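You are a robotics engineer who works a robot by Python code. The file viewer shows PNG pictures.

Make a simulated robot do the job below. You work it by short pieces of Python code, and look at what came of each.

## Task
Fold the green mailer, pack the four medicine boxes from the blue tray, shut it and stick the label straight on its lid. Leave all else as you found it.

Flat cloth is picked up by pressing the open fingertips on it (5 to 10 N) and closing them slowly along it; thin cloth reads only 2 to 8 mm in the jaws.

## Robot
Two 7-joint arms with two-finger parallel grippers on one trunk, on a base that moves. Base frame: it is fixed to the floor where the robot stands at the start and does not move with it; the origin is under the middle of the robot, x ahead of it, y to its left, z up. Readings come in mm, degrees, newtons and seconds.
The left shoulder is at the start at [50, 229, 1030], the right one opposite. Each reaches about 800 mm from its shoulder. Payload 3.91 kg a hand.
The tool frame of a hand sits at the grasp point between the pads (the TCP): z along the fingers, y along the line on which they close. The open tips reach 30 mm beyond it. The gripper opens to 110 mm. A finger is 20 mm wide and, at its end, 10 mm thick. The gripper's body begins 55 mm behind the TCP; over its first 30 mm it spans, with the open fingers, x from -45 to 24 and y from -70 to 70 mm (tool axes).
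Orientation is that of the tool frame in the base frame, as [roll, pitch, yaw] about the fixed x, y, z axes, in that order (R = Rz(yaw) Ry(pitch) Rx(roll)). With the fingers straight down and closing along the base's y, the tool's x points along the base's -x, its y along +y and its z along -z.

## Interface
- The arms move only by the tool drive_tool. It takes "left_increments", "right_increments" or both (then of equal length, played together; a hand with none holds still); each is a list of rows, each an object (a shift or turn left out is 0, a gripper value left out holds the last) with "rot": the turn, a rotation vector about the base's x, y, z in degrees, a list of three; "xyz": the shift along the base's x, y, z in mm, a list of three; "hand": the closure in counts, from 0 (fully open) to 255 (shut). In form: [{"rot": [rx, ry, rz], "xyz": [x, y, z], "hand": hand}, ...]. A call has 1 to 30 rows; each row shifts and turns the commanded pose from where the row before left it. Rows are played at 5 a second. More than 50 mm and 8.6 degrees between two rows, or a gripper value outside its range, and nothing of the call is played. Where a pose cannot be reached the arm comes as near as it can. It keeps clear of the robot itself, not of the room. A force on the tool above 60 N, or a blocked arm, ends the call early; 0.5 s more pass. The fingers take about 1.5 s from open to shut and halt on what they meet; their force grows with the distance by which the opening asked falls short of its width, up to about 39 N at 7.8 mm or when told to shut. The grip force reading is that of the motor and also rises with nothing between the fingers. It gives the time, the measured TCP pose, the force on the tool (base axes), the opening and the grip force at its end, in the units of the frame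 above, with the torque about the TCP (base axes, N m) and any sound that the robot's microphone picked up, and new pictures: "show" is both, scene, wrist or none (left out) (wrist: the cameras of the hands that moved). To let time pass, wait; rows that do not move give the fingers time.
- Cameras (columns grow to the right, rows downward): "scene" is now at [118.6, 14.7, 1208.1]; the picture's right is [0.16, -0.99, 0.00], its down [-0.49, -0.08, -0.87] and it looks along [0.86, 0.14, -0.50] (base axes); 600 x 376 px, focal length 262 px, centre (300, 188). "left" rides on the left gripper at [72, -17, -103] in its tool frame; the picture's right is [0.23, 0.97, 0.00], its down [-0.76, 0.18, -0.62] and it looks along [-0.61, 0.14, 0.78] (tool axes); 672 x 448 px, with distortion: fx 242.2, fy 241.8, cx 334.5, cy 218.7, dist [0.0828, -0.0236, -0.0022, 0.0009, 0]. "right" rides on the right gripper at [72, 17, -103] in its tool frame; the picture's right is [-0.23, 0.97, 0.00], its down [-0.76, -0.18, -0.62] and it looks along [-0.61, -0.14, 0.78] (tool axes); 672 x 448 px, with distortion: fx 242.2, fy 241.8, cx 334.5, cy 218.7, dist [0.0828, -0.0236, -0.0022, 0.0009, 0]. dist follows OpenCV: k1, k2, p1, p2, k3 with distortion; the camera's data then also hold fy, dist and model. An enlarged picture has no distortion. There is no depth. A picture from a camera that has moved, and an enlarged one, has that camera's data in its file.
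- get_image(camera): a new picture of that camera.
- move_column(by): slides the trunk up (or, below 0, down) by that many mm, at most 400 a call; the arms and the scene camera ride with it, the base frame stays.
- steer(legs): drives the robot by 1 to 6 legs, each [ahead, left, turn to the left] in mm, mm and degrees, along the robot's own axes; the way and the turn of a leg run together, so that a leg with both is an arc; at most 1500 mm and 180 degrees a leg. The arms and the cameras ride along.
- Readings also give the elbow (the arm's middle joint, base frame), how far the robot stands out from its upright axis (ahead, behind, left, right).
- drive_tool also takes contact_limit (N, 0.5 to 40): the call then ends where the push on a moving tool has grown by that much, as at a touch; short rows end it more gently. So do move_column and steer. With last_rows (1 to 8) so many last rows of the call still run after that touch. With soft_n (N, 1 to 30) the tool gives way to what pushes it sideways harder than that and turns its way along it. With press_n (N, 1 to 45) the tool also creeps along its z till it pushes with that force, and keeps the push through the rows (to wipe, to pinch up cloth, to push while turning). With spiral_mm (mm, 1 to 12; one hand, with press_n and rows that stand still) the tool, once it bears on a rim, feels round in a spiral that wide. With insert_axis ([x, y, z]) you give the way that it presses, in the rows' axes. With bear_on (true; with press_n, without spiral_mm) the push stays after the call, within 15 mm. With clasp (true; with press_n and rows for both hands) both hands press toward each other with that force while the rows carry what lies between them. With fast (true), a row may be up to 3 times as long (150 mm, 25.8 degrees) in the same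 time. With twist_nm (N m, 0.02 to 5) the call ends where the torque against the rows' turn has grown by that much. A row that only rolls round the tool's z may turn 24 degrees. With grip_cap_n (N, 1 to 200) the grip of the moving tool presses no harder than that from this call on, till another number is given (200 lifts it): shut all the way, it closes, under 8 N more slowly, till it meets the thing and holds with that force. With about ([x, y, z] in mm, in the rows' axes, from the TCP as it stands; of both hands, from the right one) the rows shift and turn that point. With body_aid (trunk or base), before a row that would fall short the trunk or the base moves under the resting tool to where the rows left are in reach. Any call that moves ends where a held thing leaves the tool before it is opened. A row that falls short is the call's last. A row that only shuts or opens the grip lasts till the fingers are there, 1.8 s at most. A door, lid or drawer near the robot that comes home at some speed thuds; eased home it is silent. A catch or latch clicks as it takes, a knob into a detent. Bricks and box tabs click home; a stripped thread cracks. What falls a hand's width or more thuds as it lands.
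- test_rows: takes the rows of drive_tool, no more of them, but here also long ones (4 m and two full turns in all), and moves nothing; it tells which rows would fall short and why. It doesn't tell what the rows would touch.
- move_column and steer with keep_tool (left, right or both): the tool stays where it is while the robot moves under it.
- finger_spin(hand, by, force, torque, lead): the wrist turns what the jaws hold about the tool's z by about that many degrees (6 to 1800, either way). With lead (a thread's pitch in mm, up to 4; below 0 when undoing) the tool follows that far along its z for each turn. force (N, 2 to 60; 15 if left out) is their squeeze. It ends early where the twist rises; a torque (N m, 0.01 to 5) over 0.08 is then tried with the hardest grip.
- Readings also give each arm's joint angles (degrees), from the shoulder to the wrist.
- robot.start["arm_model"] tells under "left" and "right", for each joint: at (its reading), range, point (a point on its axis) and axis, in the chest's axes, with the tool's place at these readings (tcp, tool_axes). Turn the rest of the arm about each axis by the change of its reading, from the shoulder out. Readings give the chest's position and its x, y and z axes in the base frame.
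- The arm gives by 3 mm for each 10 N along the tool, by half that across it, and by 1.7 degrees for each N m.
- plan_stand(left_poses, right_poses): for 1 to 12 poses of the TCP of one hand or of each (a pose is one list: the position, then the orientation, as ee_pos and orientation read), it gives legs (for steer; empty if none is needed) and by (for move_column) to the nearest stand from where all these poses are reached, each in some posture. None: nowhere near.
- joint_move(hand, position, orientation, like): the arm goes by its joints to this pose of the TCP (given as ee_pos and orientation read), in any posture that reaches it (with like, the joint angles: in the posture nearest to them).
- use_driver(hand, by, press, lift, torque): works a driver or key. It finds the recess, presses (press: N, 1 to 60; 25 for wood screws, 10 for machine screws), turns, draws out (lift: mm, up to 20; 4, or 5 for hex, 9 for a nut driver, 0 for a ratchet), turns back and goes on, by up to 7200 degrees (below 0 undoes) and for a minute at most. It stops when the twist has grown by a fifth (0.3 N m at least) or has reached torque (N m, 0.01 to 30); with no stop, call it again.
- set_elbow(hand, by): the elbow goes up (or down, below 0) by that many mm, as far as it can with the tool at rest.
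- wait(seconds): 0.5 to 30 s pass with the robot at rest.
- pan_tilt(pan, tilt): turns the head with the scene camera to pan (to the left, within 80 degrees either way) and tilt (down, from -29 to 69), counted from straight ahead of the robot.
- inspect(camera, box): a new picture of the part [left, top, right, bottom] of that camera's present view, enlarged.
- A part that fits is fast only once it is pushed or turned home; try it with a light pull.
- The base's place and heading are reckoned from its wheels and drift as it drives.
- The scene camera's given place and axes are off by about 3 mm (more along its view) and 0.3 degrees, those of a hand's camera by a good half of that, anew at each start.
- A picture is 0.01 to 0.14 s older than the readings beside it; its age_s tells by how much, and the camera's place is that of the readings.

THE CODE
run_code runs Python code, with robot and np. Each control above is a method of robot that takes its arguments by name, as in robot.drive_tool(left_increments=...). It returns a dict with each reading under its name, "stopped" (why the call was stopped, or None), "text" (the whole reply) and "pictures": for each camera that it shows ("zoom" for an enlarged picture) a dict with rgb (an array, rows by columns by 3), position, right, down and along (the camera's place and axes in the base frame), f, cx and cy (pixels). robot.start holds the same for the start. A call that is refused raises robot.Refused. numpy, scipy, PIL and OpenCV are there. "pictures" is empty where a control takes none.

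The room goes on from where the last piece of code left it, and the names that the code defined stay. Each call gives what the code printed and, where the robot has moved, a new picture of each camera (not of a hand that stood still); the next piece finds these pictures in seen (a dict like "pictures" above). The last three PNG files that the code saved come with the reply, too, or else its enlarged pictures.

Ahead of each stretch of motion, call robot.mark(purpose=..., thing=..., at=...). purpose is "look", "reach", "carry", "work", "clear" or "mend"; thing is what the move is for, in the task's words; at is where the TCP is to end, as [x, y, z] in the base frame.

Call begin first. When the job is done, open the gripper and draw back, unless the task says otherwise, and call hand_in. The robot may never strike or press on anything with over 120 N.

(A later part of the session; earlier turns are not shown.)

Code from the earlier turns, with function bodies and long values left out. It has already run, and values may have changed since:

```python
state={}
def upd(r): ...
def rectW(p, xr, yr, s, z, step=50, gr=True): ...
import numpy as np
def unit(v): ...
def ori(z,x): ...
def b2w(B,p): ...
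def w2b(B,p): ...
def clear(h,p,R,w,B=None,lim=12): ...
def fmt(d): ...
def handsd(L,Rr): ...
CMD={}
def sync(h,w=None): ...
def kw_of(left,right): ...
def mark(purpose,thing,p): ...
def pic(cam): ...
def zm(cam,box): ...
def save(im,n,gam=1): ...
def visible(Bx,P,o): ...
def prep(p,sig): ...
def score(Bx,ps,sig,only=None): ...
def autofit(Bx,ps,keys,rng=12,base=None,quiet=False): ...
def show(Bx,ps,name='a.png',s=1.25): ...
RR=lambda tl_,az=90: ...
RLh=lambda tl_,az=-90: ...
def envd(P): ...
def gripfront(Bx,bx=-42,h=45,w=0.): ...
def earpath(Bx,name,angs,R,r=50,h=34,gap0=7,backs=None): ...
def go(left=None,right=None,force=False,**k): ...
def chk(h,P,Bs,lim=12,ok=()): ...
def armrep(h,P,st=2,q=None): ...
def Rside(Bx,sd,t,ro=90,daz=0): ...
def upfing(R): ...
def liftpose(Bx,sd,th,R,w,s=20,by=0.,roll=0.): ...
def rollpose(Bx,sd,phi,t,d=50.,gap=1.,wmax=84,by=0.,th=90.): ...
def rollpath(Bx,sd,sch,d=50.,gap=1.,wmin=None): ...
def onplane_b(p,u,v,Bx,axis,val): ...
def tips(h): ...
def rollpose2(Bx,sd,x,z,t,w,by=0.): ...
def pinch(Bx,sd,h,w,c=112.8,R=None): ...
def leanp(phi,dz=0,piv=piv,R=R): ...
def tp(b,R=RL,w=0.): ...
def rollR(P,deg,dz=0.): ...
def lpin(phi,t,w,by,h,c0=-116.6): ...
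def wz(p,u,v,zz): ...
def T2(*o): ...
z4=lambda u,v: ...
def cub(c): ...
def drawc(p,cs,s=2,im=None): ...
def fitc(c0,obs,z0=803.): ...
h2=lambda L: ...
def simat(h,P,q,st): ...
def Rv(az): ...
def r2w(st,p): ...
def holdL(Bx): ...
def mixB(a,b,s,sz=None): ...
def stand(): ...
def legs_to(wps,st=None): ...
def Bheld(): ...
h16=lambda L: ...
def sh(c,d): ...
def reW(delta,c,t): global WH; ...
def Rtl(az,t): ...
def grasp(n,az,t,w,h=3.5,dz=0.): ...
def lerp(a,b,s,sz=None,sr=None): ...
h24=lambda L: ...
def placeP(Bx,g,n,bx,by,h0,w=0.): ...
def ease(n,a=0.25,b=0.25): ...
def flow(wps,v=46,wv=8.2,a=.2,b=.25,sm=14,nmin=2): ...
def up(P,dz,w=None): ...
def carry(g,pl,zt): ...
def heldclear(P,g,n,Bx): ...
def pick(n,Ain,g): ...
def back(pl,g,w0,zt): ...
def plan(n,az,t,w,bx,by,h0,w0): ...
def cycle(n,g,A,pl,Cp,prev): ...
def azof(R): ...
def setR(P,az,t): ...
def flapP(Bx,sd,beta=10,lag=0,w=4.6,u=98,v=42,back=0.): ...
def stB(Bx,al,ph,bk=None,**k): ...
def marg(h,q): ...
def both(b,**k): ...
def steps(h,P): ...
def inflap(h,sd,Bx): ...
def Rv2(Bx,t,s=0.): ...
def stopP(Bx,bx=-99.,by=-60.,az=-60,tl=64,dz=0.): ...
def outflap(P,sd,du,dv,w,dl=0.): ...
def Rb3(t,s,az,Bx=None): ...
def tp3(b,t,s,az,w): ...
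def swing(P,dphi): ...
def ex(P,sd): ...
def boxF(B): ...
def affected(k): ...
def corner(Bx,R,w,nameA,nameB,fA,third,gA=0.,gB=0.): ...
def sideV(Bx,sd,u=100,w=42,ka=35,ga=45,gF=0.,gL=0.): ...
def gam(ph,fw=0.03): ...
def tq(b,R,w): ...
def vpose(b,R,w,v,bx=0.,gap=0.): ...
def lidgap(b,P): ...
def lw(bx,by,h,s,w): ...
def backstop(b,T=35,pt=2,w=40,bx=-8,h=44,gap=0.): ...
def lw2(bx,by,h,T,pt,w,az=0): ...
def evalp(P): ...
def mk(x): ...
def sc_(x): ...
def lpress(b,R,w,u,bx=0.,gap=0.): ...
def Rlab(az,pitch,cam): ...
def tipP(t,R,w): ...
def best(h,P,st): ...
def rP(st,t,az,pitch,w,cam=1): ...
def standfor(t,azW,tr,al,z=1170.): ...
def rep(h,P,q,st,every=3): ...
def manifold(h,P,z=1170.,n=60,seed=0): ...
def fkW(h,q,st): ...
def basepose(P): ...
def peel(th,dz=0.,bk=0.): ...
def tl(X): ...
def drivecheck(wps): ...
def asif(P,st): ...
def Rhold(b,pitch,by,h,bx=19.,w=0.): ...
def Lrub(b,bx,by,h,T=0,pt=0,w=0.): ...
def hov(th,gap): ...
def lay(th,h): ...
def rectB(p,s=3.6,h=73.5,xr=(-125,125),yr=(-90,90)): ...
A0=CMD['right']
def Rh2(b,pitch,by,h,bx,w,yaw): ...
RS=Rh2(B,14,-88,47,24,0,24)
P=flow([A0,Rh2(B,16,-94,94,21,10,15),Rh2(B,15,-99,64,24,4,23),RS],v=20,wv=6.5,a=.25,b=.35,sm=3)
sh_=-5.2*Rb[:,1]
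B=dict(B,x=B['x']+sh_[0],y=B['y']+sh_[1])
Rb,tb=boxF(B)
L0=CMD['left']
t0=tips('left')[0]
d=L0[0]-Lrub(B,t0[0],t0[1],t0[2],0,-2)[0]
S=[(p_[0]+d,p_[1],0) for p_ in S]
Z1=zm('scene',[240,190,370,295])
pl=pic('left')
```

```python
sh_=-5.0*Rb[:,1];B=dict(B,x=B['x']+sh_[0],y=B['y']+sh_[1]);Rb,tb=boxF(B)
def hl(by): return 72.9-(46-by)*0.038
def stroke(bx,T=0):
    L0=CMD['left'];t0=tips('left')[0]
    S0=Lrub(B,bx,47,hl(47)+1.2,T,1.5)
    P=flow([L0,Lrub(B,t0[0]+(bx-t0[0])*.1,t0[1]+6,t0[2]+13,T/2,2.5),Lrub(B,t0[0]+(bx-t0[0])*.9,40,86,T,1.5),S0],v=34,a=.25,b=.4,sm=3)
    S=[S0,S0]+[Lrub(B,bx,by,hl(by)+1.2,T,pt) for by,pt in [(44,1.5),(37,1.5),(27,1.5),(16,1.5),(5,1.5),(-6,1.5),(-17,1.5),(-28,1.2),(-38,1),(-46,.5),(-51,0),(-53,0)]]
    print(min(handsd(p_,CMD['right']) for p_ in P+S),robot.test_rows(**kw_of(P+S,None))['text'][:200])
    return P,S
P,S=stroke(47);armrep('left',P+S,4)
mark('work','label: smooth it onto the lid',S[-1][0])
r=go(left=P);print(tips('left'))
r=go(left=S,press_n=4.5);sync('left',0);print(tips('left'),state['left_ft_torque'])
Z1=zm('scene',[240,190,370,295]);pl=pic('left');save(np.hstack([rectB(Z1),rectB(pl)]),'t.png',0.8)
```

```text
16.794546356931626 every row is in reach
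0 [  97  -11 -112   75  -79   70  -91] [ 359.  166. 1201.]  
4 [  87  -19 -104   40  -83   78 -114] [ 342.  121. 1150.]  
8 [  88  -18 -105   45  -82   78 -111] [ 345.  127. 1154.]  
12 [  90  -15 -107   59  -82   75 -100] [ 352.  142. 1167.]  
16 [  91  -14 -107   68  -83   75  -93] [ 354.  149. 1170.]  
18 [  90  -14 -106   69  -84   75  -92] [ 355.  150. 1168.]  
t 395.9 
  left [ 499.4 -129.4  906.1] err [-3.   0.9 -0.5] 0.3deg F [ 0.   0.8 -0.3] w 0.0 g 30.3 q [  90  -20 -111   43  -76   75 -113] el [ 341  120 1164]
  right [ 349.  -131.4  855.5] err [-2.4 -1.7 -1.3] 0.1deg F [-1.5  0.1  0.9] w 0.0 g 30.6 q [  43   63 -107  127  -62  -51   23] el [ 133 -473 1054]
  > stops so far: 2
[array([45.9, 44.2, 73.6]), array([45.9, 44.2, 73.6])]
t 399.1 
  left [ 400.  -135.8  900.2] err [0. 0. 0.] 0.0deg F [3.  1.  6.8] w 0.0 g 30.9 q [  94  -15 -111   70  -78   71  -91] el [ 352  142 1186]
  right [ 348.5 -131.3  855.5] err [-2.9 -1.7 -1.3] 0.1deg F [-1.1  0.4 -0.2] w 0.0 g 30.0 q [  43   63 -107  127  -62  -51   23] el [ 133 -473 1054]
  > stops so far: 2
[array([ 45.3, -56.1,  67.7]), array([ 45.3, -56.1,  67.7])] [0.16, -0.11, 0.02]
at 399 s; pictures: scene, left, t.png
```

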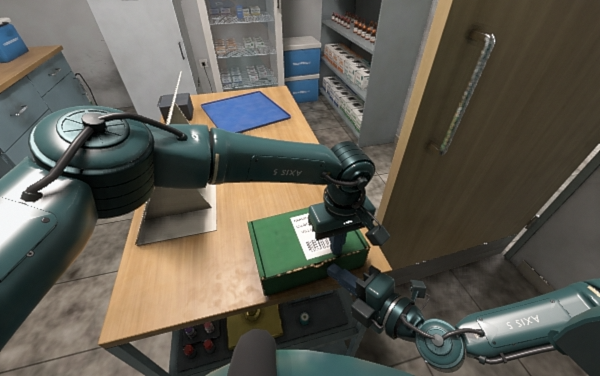

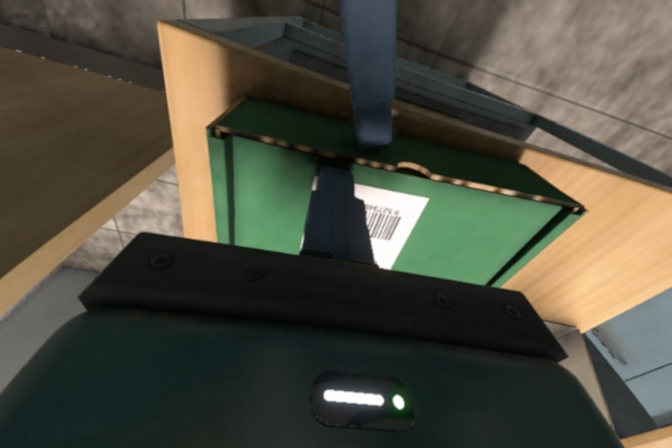

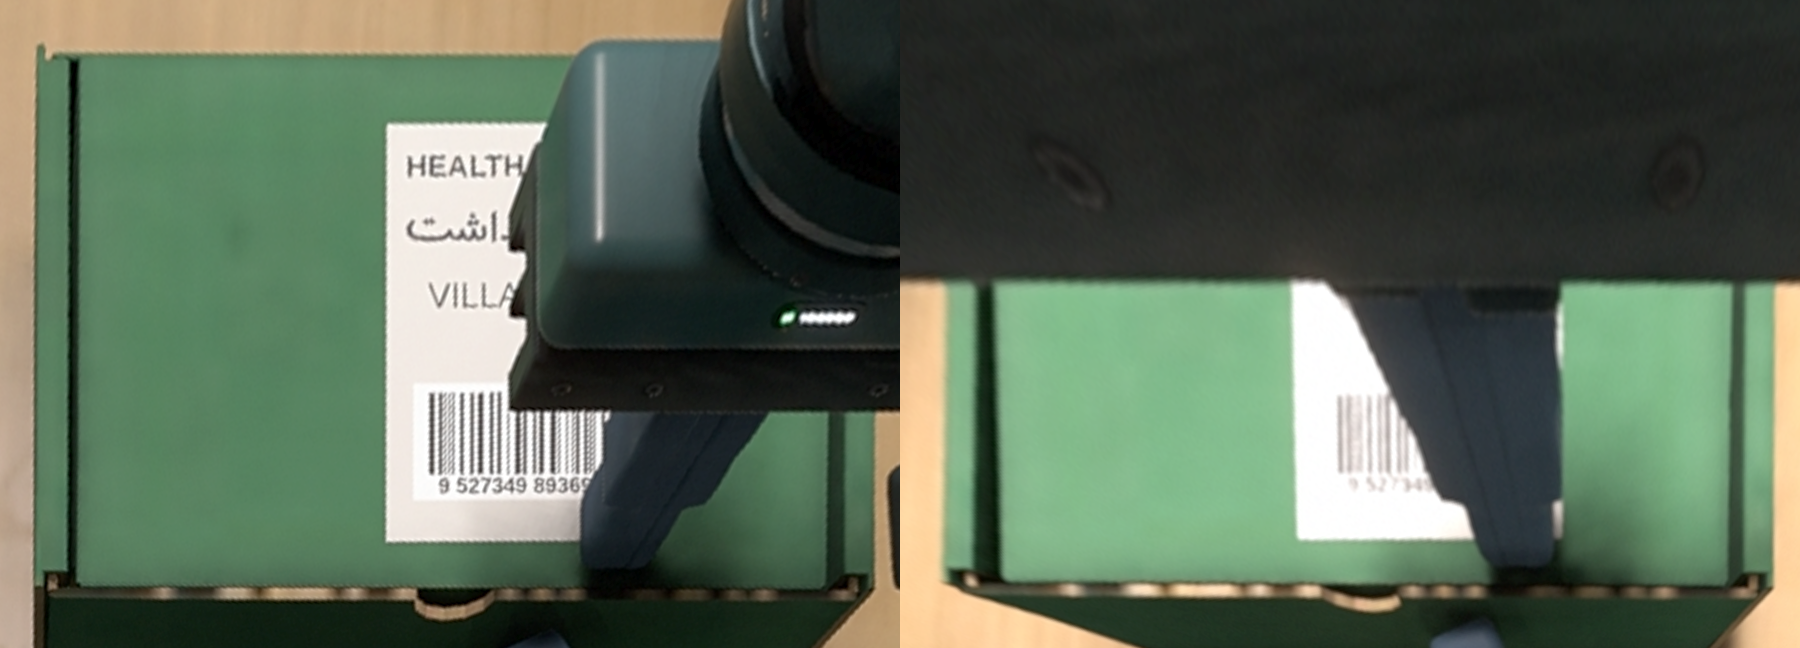

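```python
def hl(by): return 72.7-(46-by)*0.047
P,S=stroke(-5.5)
P=P[:-1]+[(P[-1][0]+Rb[:,1]*2,P[-1][1],0)];S=[(p_[0]+Rb[:,1]*3,p_[1],0) for p_ in S]
mark('work','label: smooth it onto the lid',S[-1][0])
r=go(left=P);print(tips('left'))
r=go(left=S,press_n=4.5);sync('left',0);print(tips('left'),state['left_ft_torque'])
```

```text
22.865116738888958 every row is in reach
t 400.8 
  left [499.7 -77.9 903.8] err [-1.  -0.2 -2.6] 0.4deg F [ 0.9 -0.3 -0.7] w 0.0 g 30.3 q [  92   -8 -111   59  -78   73 -109] el [ 365  184 1176]
  right [ 348.7 -131.5  855.5] err [-2.7 -1.9 -1.3] 0.1deg F [-0.7 -0.5  1. ] w 0.0 g 30.3 q [  43   63 -107  127  -62  -51   23] el [ 133 -473 1054]
  > stops so far: 2
[array([-5.2, 47.9, 71.3]), array([-5.2, 47.9, 71.3])]
t 403.9 
  left [402.1 -84.4 900.1] err [0. 0. 0.] 0.0deg F [1.  0.  5.4] w 0.0 g 30.8 q [  96   -5 -111   82  -81   70  -89] el [ 368  194 1194]
  right [ 348.6 -131.8  855.7] err [-2.8 -2.2 -1.1] 0.1deg F [-0.3 -0.3  0.6] w 0.0 g 30.1 q [  43   63 -107  127  -62  -51   23] el [ 133 -473 1054]
  > stops so far: 2
[array([ -5.8, -50.6,  67.6]), array([ -5.8, -50.6,  67.6])] [0.13, -0.09, -0.01]
at 404 s; pictures: scene, left
```

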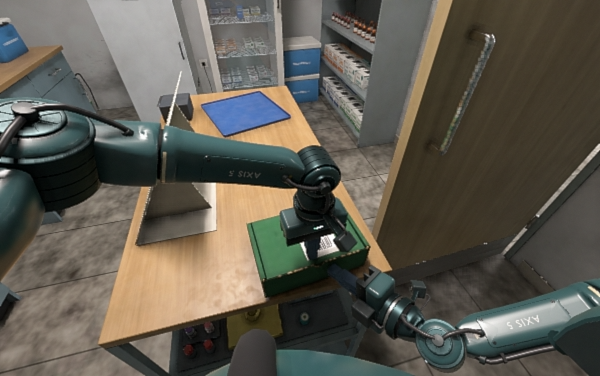

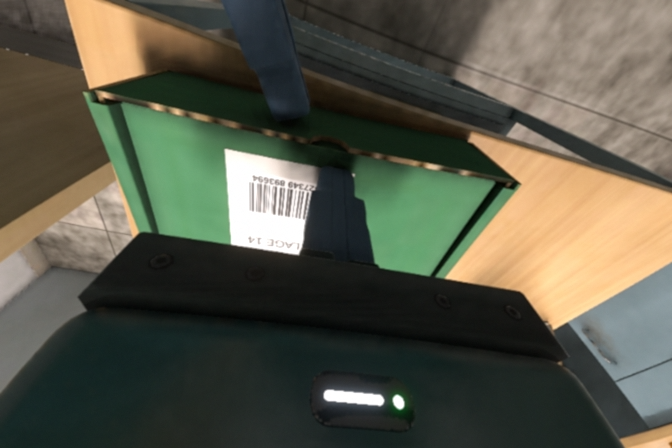

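```python
L0=CMD['left']
LT=(np.array([410,70,1010.]),ori(unit(np.array([0.1,-0.25,-0.96])),np.array([-1,0.0,0])),100)
P=flow([L0,(L0[0]+[2,3,35],L0[1],6),(np.array([408,0,990.]),lerp(L0,LT,.6)[1],55),LT],v=36,a=.3,b=.35,sm=6)
print([round(handsd(p_,CMD['right'])) for p_ in P]);chk('left',P[1:],B,20);armrep('left',P,3)
mark('clear','label and mailer',LT[0])
r=go(left=P)
Z1=zm('scene',[238,195,378,305]);Z3=zm('left',[60,0,340,180]);save(np.hstack([rectB(Z1),rectB(Z3)]),'t.png',0.8);save(np.hstack([Z1['rgb'],Z3['rgb'][:376]]),'z1.png',.7)
```

```text
[31, 52, 78, 106, 132, 148, 160, 167]
0 [  96   -5 -110   82  -80   70  -89] [ 367.  198. 1199.]  
3 [ 104   12 -107  100  -81   68  -90] [ 363.  288. 1242.]  
6 [ 108   32 -106  115  -83   64  -96] [ 330.  393. 1249.]  
7 [ 108   35 -106  116  -83   63  -97] [ 323.  405. 1248.]  
t 406.0 
  left [ 408.8   71.5 1008.1] err [-1.2  1.5 -1.9] 0.6deg F [ 0.4  0.6 -0.1] w 100.3 g 0.0 q [ 107   36 -105  116  -83   64  -98] el [ 324  409 1243]
  right [ 349.9 -131.1  854.8] err [-1.5 -1.5 -2. ] 0.1deg F [-0.   0.7  0.5] w 0.0 g 30.5 q [  43   63 -107  127  -62  -51   23] el [ 133 -473 1054]
  > stops so far: 2
at 406 s; pictures: scene, left, t.png, z1.png
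```

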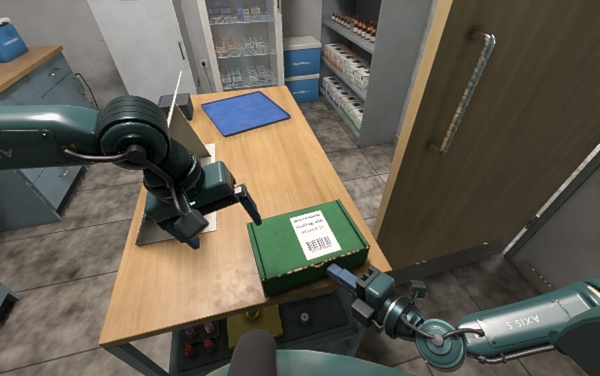

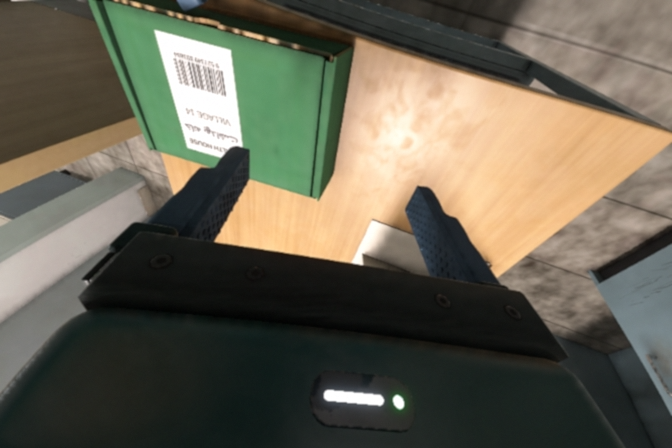

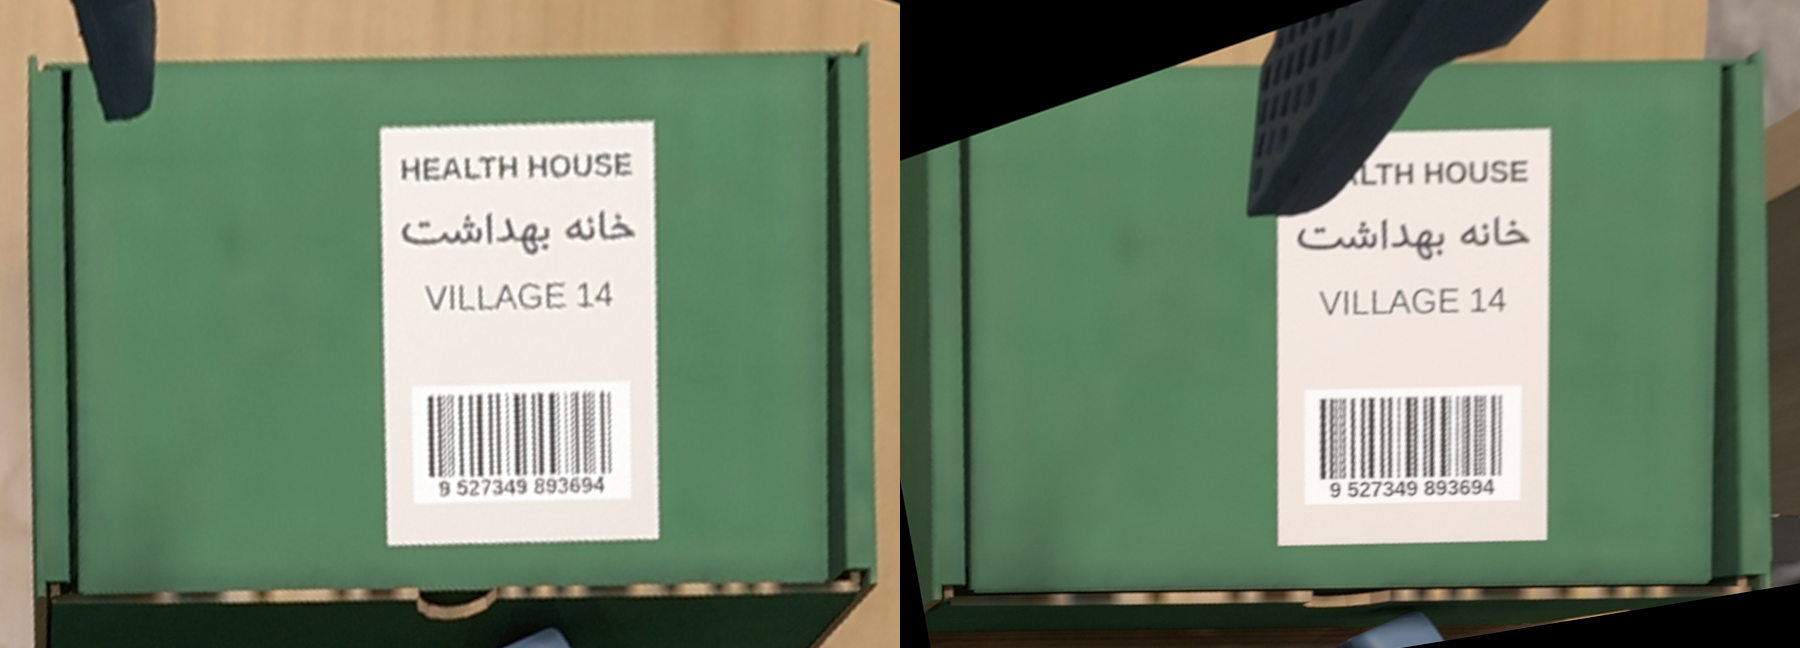

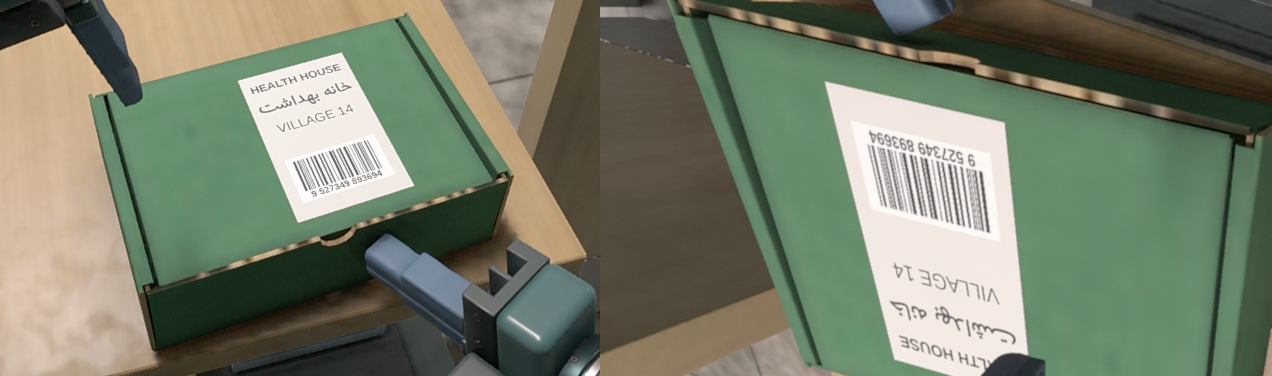

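```python
B=dict(B,yaw=275.0,lid=92.,front=88.);Rb,tb=boxF(B)
print('front-left foot',b2w(B,np.array([-116,-77.5,0])).round())
A0=CMD['right'];dv=np.array([1,0.03,0])
Pp=[(A0[0]+dv*40*s,A0[1],0) for s in ease(6,.35,.35)]
B2=dict(B,x=B['x']+38,y=B['y']+1)
E1=Pp[-1];RF=tipP((395,-215,985),Rlab(14,28,-1),100)
Pw=flow([E1,(E1[0]+[-22,-12,12],E1[1],0),(E1[0]+[-28,-45,75],lerp(E1,RF,.5)[1],30),RF],v=30,a=.3,b=.35,sm=4)
chk('right',Pp,None,30);print('--');chk('right',Pw,B2,22);armrep('right',Pp+Pw,2);print(robot.test_rows(**kw_of(None,Pp+Pw))['text'],len(Pw))
```

```text
front-left foot [366.  22. 802.]
4 [ 388. -129.  857.] body:table=25
5 [ 391. -128.  857.] body:table=22
--
0 [ 385. -132.  860.] f-:front=-1 f+:front=1 f-:tuck=5 f+:tuck=7 f-:lid=8 f+:lid=16
1 [ 372. -140.  869.] f-:front=11 f+:front=13 f-:tuck=19 f-:lid=20 f+:tuck=20
2 [ 367. -152.  891.] f+:front=22
0 [  44   62 -107  127  -61  -50   23] [ 137. -472. 1051.] chandle=31 
2 [  45   61 -106  125  -59  -49   23] [ 144. -469. 1051.] chandle=34 
4 [  47   60 -105  123  -57  -47   23] [ 152. -466. 1051.]  
6 [  47   61 -105  124  -57  -47   23] [ 148. -470. 1054.]  
8 [  49   68 -105  133  -50  -48   18] [ 125. -487. 1081.] chandle=23 
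10 [  57   77 -103  144  -30  -49    7] [ 100. -503. 1119.] chandle=11 
11 [ 59  82 -99 144 -19 -48   1] [  82. -508. 1135.] chandle=2 ERR
12 [ 59  85 -92 144  -8 -47  -4] [  66. -511. 1148.] chandle=-8 ERR
13 [ 58  88 -86 144   0 -47  -8] [  55. -512. 1155.] chandle=-14 ERR
14 [ 55  89 -82 144   4 -47 -10] [  50. -512. 1159.] chandle=-17 ERR
right hand would fall short: row 12, 13, 14, 15 (row 12: joint 4 at its end (1 is at the shoulder); short by 27.0 mm and 3.0 degrees; the last pose is in reach with the trunk moved by 100.0 mm; with body_aid the robot looks for a place from which the rows are in reach) 9
at 406 s; pictures: scene
```

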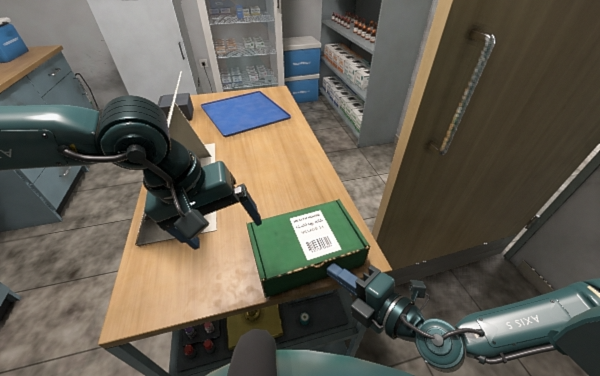

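```python
for t,az,pt in [((470,-215,1000),20,40),((480,-200,1000),24,30),((470,-200,1010),24,50)]:
    RF=tipP(t,Rlab(az,pt,-1),100)
    Pw=flow([E1,(E1[0]+[-19,-7,14],E1[1],0),(E1[0]+[-8,-18,75],lerp(E1,RF,.4)[1],12),RF],v=30,a=.3,b=.35,sm=4)
    print(t);chk('right',Pw,B2,22);armrep('right',Pw,2);print(robot.test_rows(**kw_of(None,Pp+Pw))['text'][:150],len(Pw))
```

```text
(470, -215, 1000)
0 [ 385. -131.  862.] f-:front=-1 f+:front=1 f-:tuck=5 f-:lid=7 f+:tuck=7 f+:lid=15
1 [ 375. -136.  874.] f-:front=9 f+:front=11 f-:tuck=18 f+:tuck=18 f-:lid=18 f+:lid=19
2 [ 378. -141.  899.] f+:front=14 f-:front=21
0 [  47   61 -105  124  -57  -47   23] [ 148. -469. 1054.]  
2 [  53   67 -105  134  -41  -46   12] [ 138. -484. 1083.] chandle=29 
4 [  69   72 -103  141   -7  -45   -5] [ 132. -496. 1127.] chandle=24 
6 [  85   76 -103  138   26  -43  -24] [ 121. -502. 1158.] chandle=19 
8 [  93   76 -102  134   45  -45  -36] [ 120. -503. 1172.] chandle=18 
9 [  94   76 -101  133   49  -46  -39] [ 121. -502. 1174.] chandle=19 
every row is in reach 10
(480, -200, 1000)
0 [ 385. -131.  862.] f-:front=-1 f+:front=0 f-:tuck=5 f-:lid=7 f+:tuck=7 f+:lid=15
1 [ 375. -136.  874.] f-:front=9 f+:front=11 f-:tuck=17 f+:tuck=18 f-:lid=18 f+:lid=19
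2 [ 377. -140.  898.] f+:front=13 f-:front=21
0 [  47   61 -105  124  -57  -47   23] [ 148. -469. 1054.]  
2 [  52   67 -104  133  -46  -46   15] [ 136. -484. 1081.] chandle=28 
4 [  65   73 -103  139  -20  -42    2] [ 127. -496. 1120.] chandle=22 
6 [  79   76 -103  137    7  -36  -14] [ 118. -502. 1149.] chandle=17 
8 [  88   77 -104  134   26  -34  -26] [ 116. -504. 1164.] chandle=17 
9 [  90   77 -104  133   30  -34  -29] [ 116. -504. 1166.] chandle=17 
every row is in reach 10
(470, -200, 1010)
0 [ 385. -131.  861.] f-:front=-1 f+:front=-0 f-:tuck=5 f+:tuck=6 f-:lid=7 f+:lid=15
1 [ 375. -135.  871.] f-:front=8 f+:front=10 f-:tuck=16 f-:lid=17 f+:tuck=17 f+:lid=19
2 [ 376. -139.  892.] f+:front=13 f-:front=15 f+:tuck=21
0 [  47   61 -105  124  -57  -47   23] [ 149. -469. 1054.]  
2 [  53   66 -105  133  -42  -45   13] [ 138. -483. 1081.] chandle=29 
4 [  72   71 -105  141   -1  -45  -10] [ 140. -493. 1129.] chandle=28 
6 [  89   72 -105  138   35  -45  -29] [ 140. -497. 1165.] chandle=27 
8 [ 100   71 -104  132   60  -50  -44] [ 147. -494. 1187.] chandle=30 
10 [ 103   70 -103  128   69  -53  -50] [ 152. -491. 1195.] chandle=33 
every row is in reach 11
at 406 s; pictures: scene
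```

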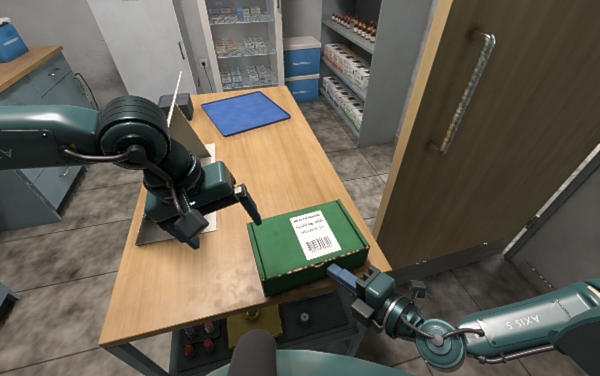

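```python
RF=tipP((470,-200,1015),Rlab(24,50,-1),100)
Pw=flow([E1,(E1[0]+[-23,-7,14],E1[1],0),(E1[0]+[-11,-18,78],lerp(E1,RF,.42)[1],12),RF],v=30,a=.3,b=.35,sm=4)
mark('carry','mailer: away from the table edge',Pp[-1][0])
r=go(right=Pp)
mark('clear','mailer',RF[0])
r=go(right=Pw)
Z1=zm('scene',[228,180,378,300]);Z3=zm('left',[60,0,360,220]);save(np.hstack([Z1['rgb'],Z3['rgb'][:376]]),'z1.png',.7)
ps=pic('scene');save(rectW(ps,(300,1550),(-350,420),0.8,800,100),'t.png')
```

```text
t 407.5 
  left [ 408.6   71.7 1007.9] err [-1.4  1.7 -2.1] 0.5deg F [-0.2  0.4 -0.2] w 100.3 g 0.0 q [ 107   36 -105  116  -83   64  -98] el [ 324  409 1243]
  right [ 388.7 -130.2  855.7] err [-2.7 -1.8 -1.1] 0.1deg F [-0.7 -0.8 -0.1] w 0.0 g 30.0 q [  46   60 -104  123  -58  -46   24] el [ 150 -468 1050]
  > stops so far: 2
t 410.1 
  left [ 408.7   71.7 1007.8] err [-1.3  1.7 -2.2] 0.5deg F [-1.   0.2  0.3] w 100.3 g 0.0 q [ 107   36 -105  116  -83   64  -98] el [ 323  408 1239]
  right [ 451.  -209.8 1038.2] err [-1.4 -2.   0.2] 0.2deg F [-0.9  0.8  0.4] w 100.1 g 0.1 q [ 102   70 -100  128   70  -55  -52] el [ 152 -492 1191]
  > stops so far: 2
at 410 s; pictures: scene, right, z1.png, t.png
```

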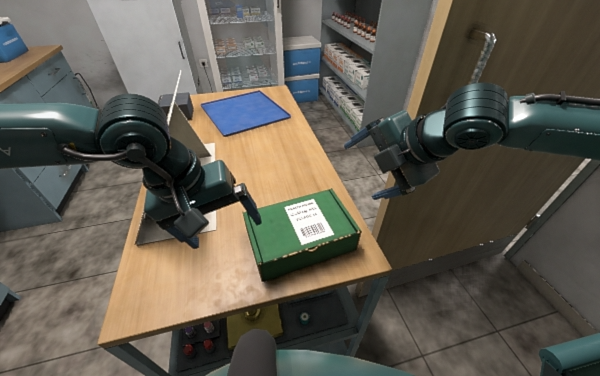

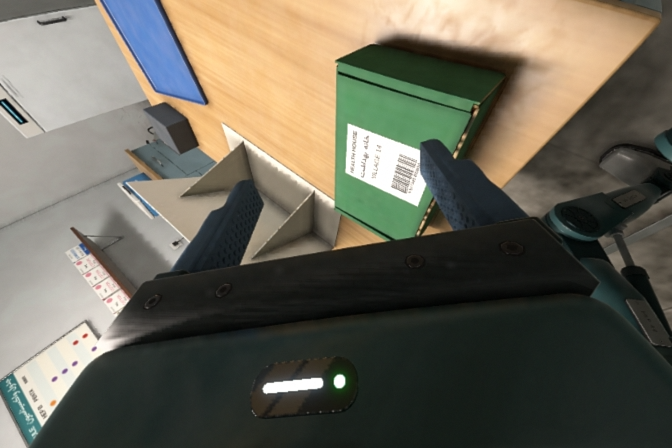

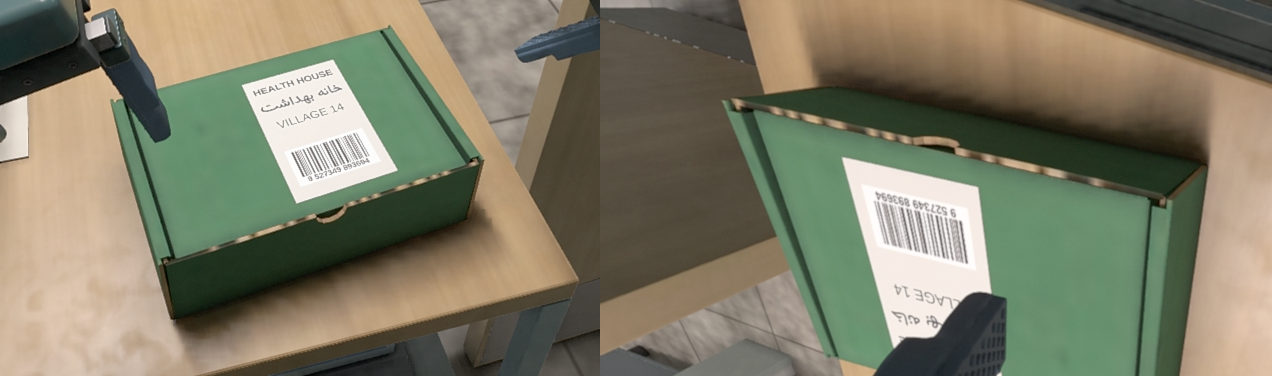

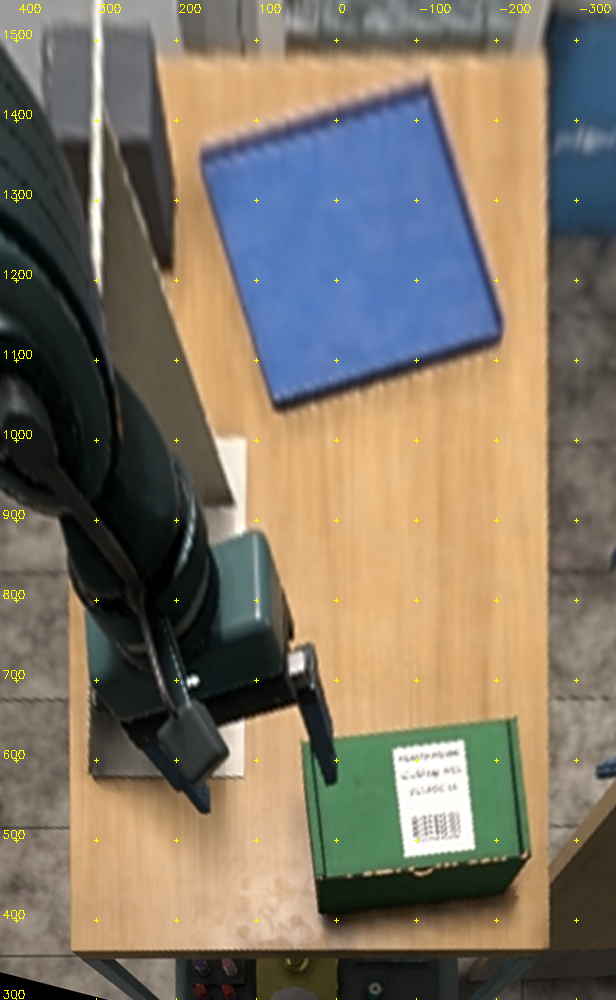

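```python
Zp=zm('scene',[228,180,378,300])
r=robot.wait(seconds=5);upd(r)
Z1=zm('scene',[228,180,378,300]);Z2=zm('right',[325,35,515,245])
import cv2
g=lambda z:cv2.GaussianBlur(z['rgb'].astype(np.float32).mean(2),(0,0),1.2)
print('shift px',cv2.phaseCorrelate(g(Zp),g(Z1)))
B=dict(B,x=492.,y=-87.,yaw=276.)
save(np.hstack([Z1['rgb'],Z2['rgb'][:376]]),'z1.png',.7);save(rectB(Z1,4,71.5),'t.png',.8)
```

```text
shift px ((0.06288277501289485, 0.006784894344150416), 0.9930907301439179)
at 415 s; pictures: scene, z1.png, t.png
```

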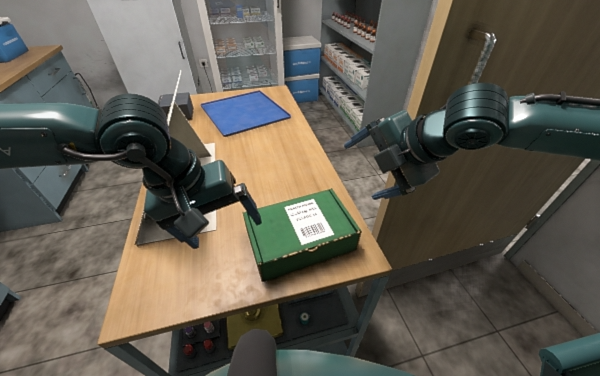

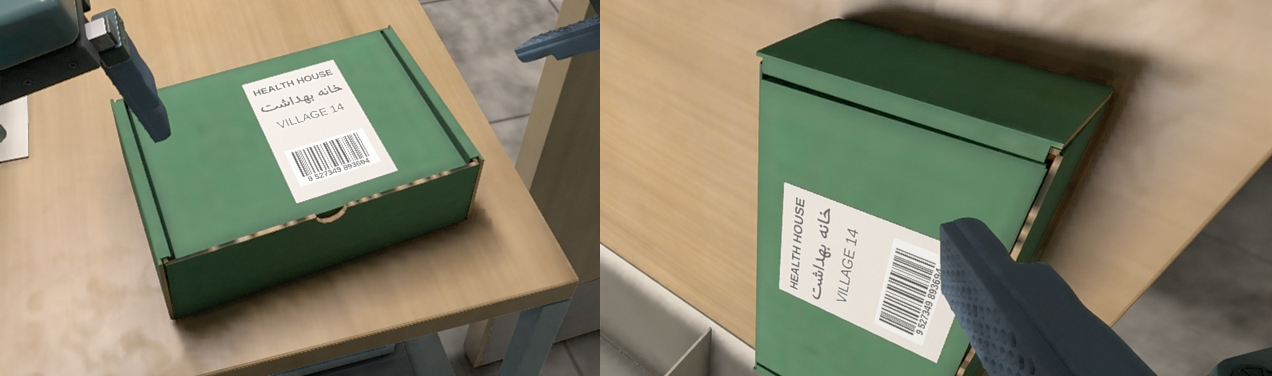

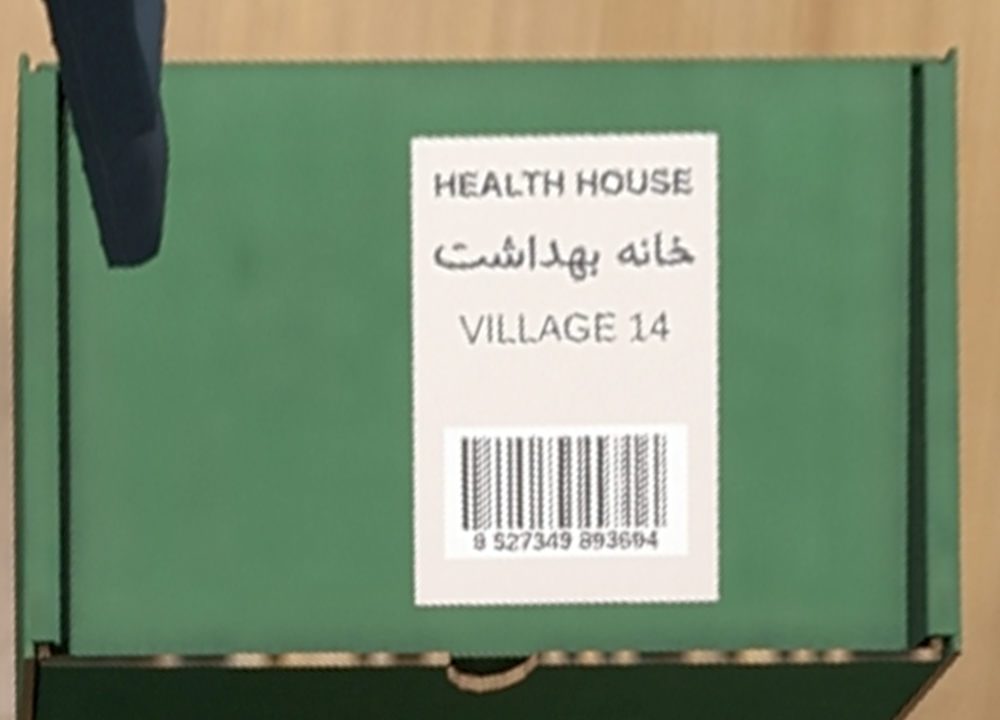

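Request:
hand_in()

```text
Handed in.
```

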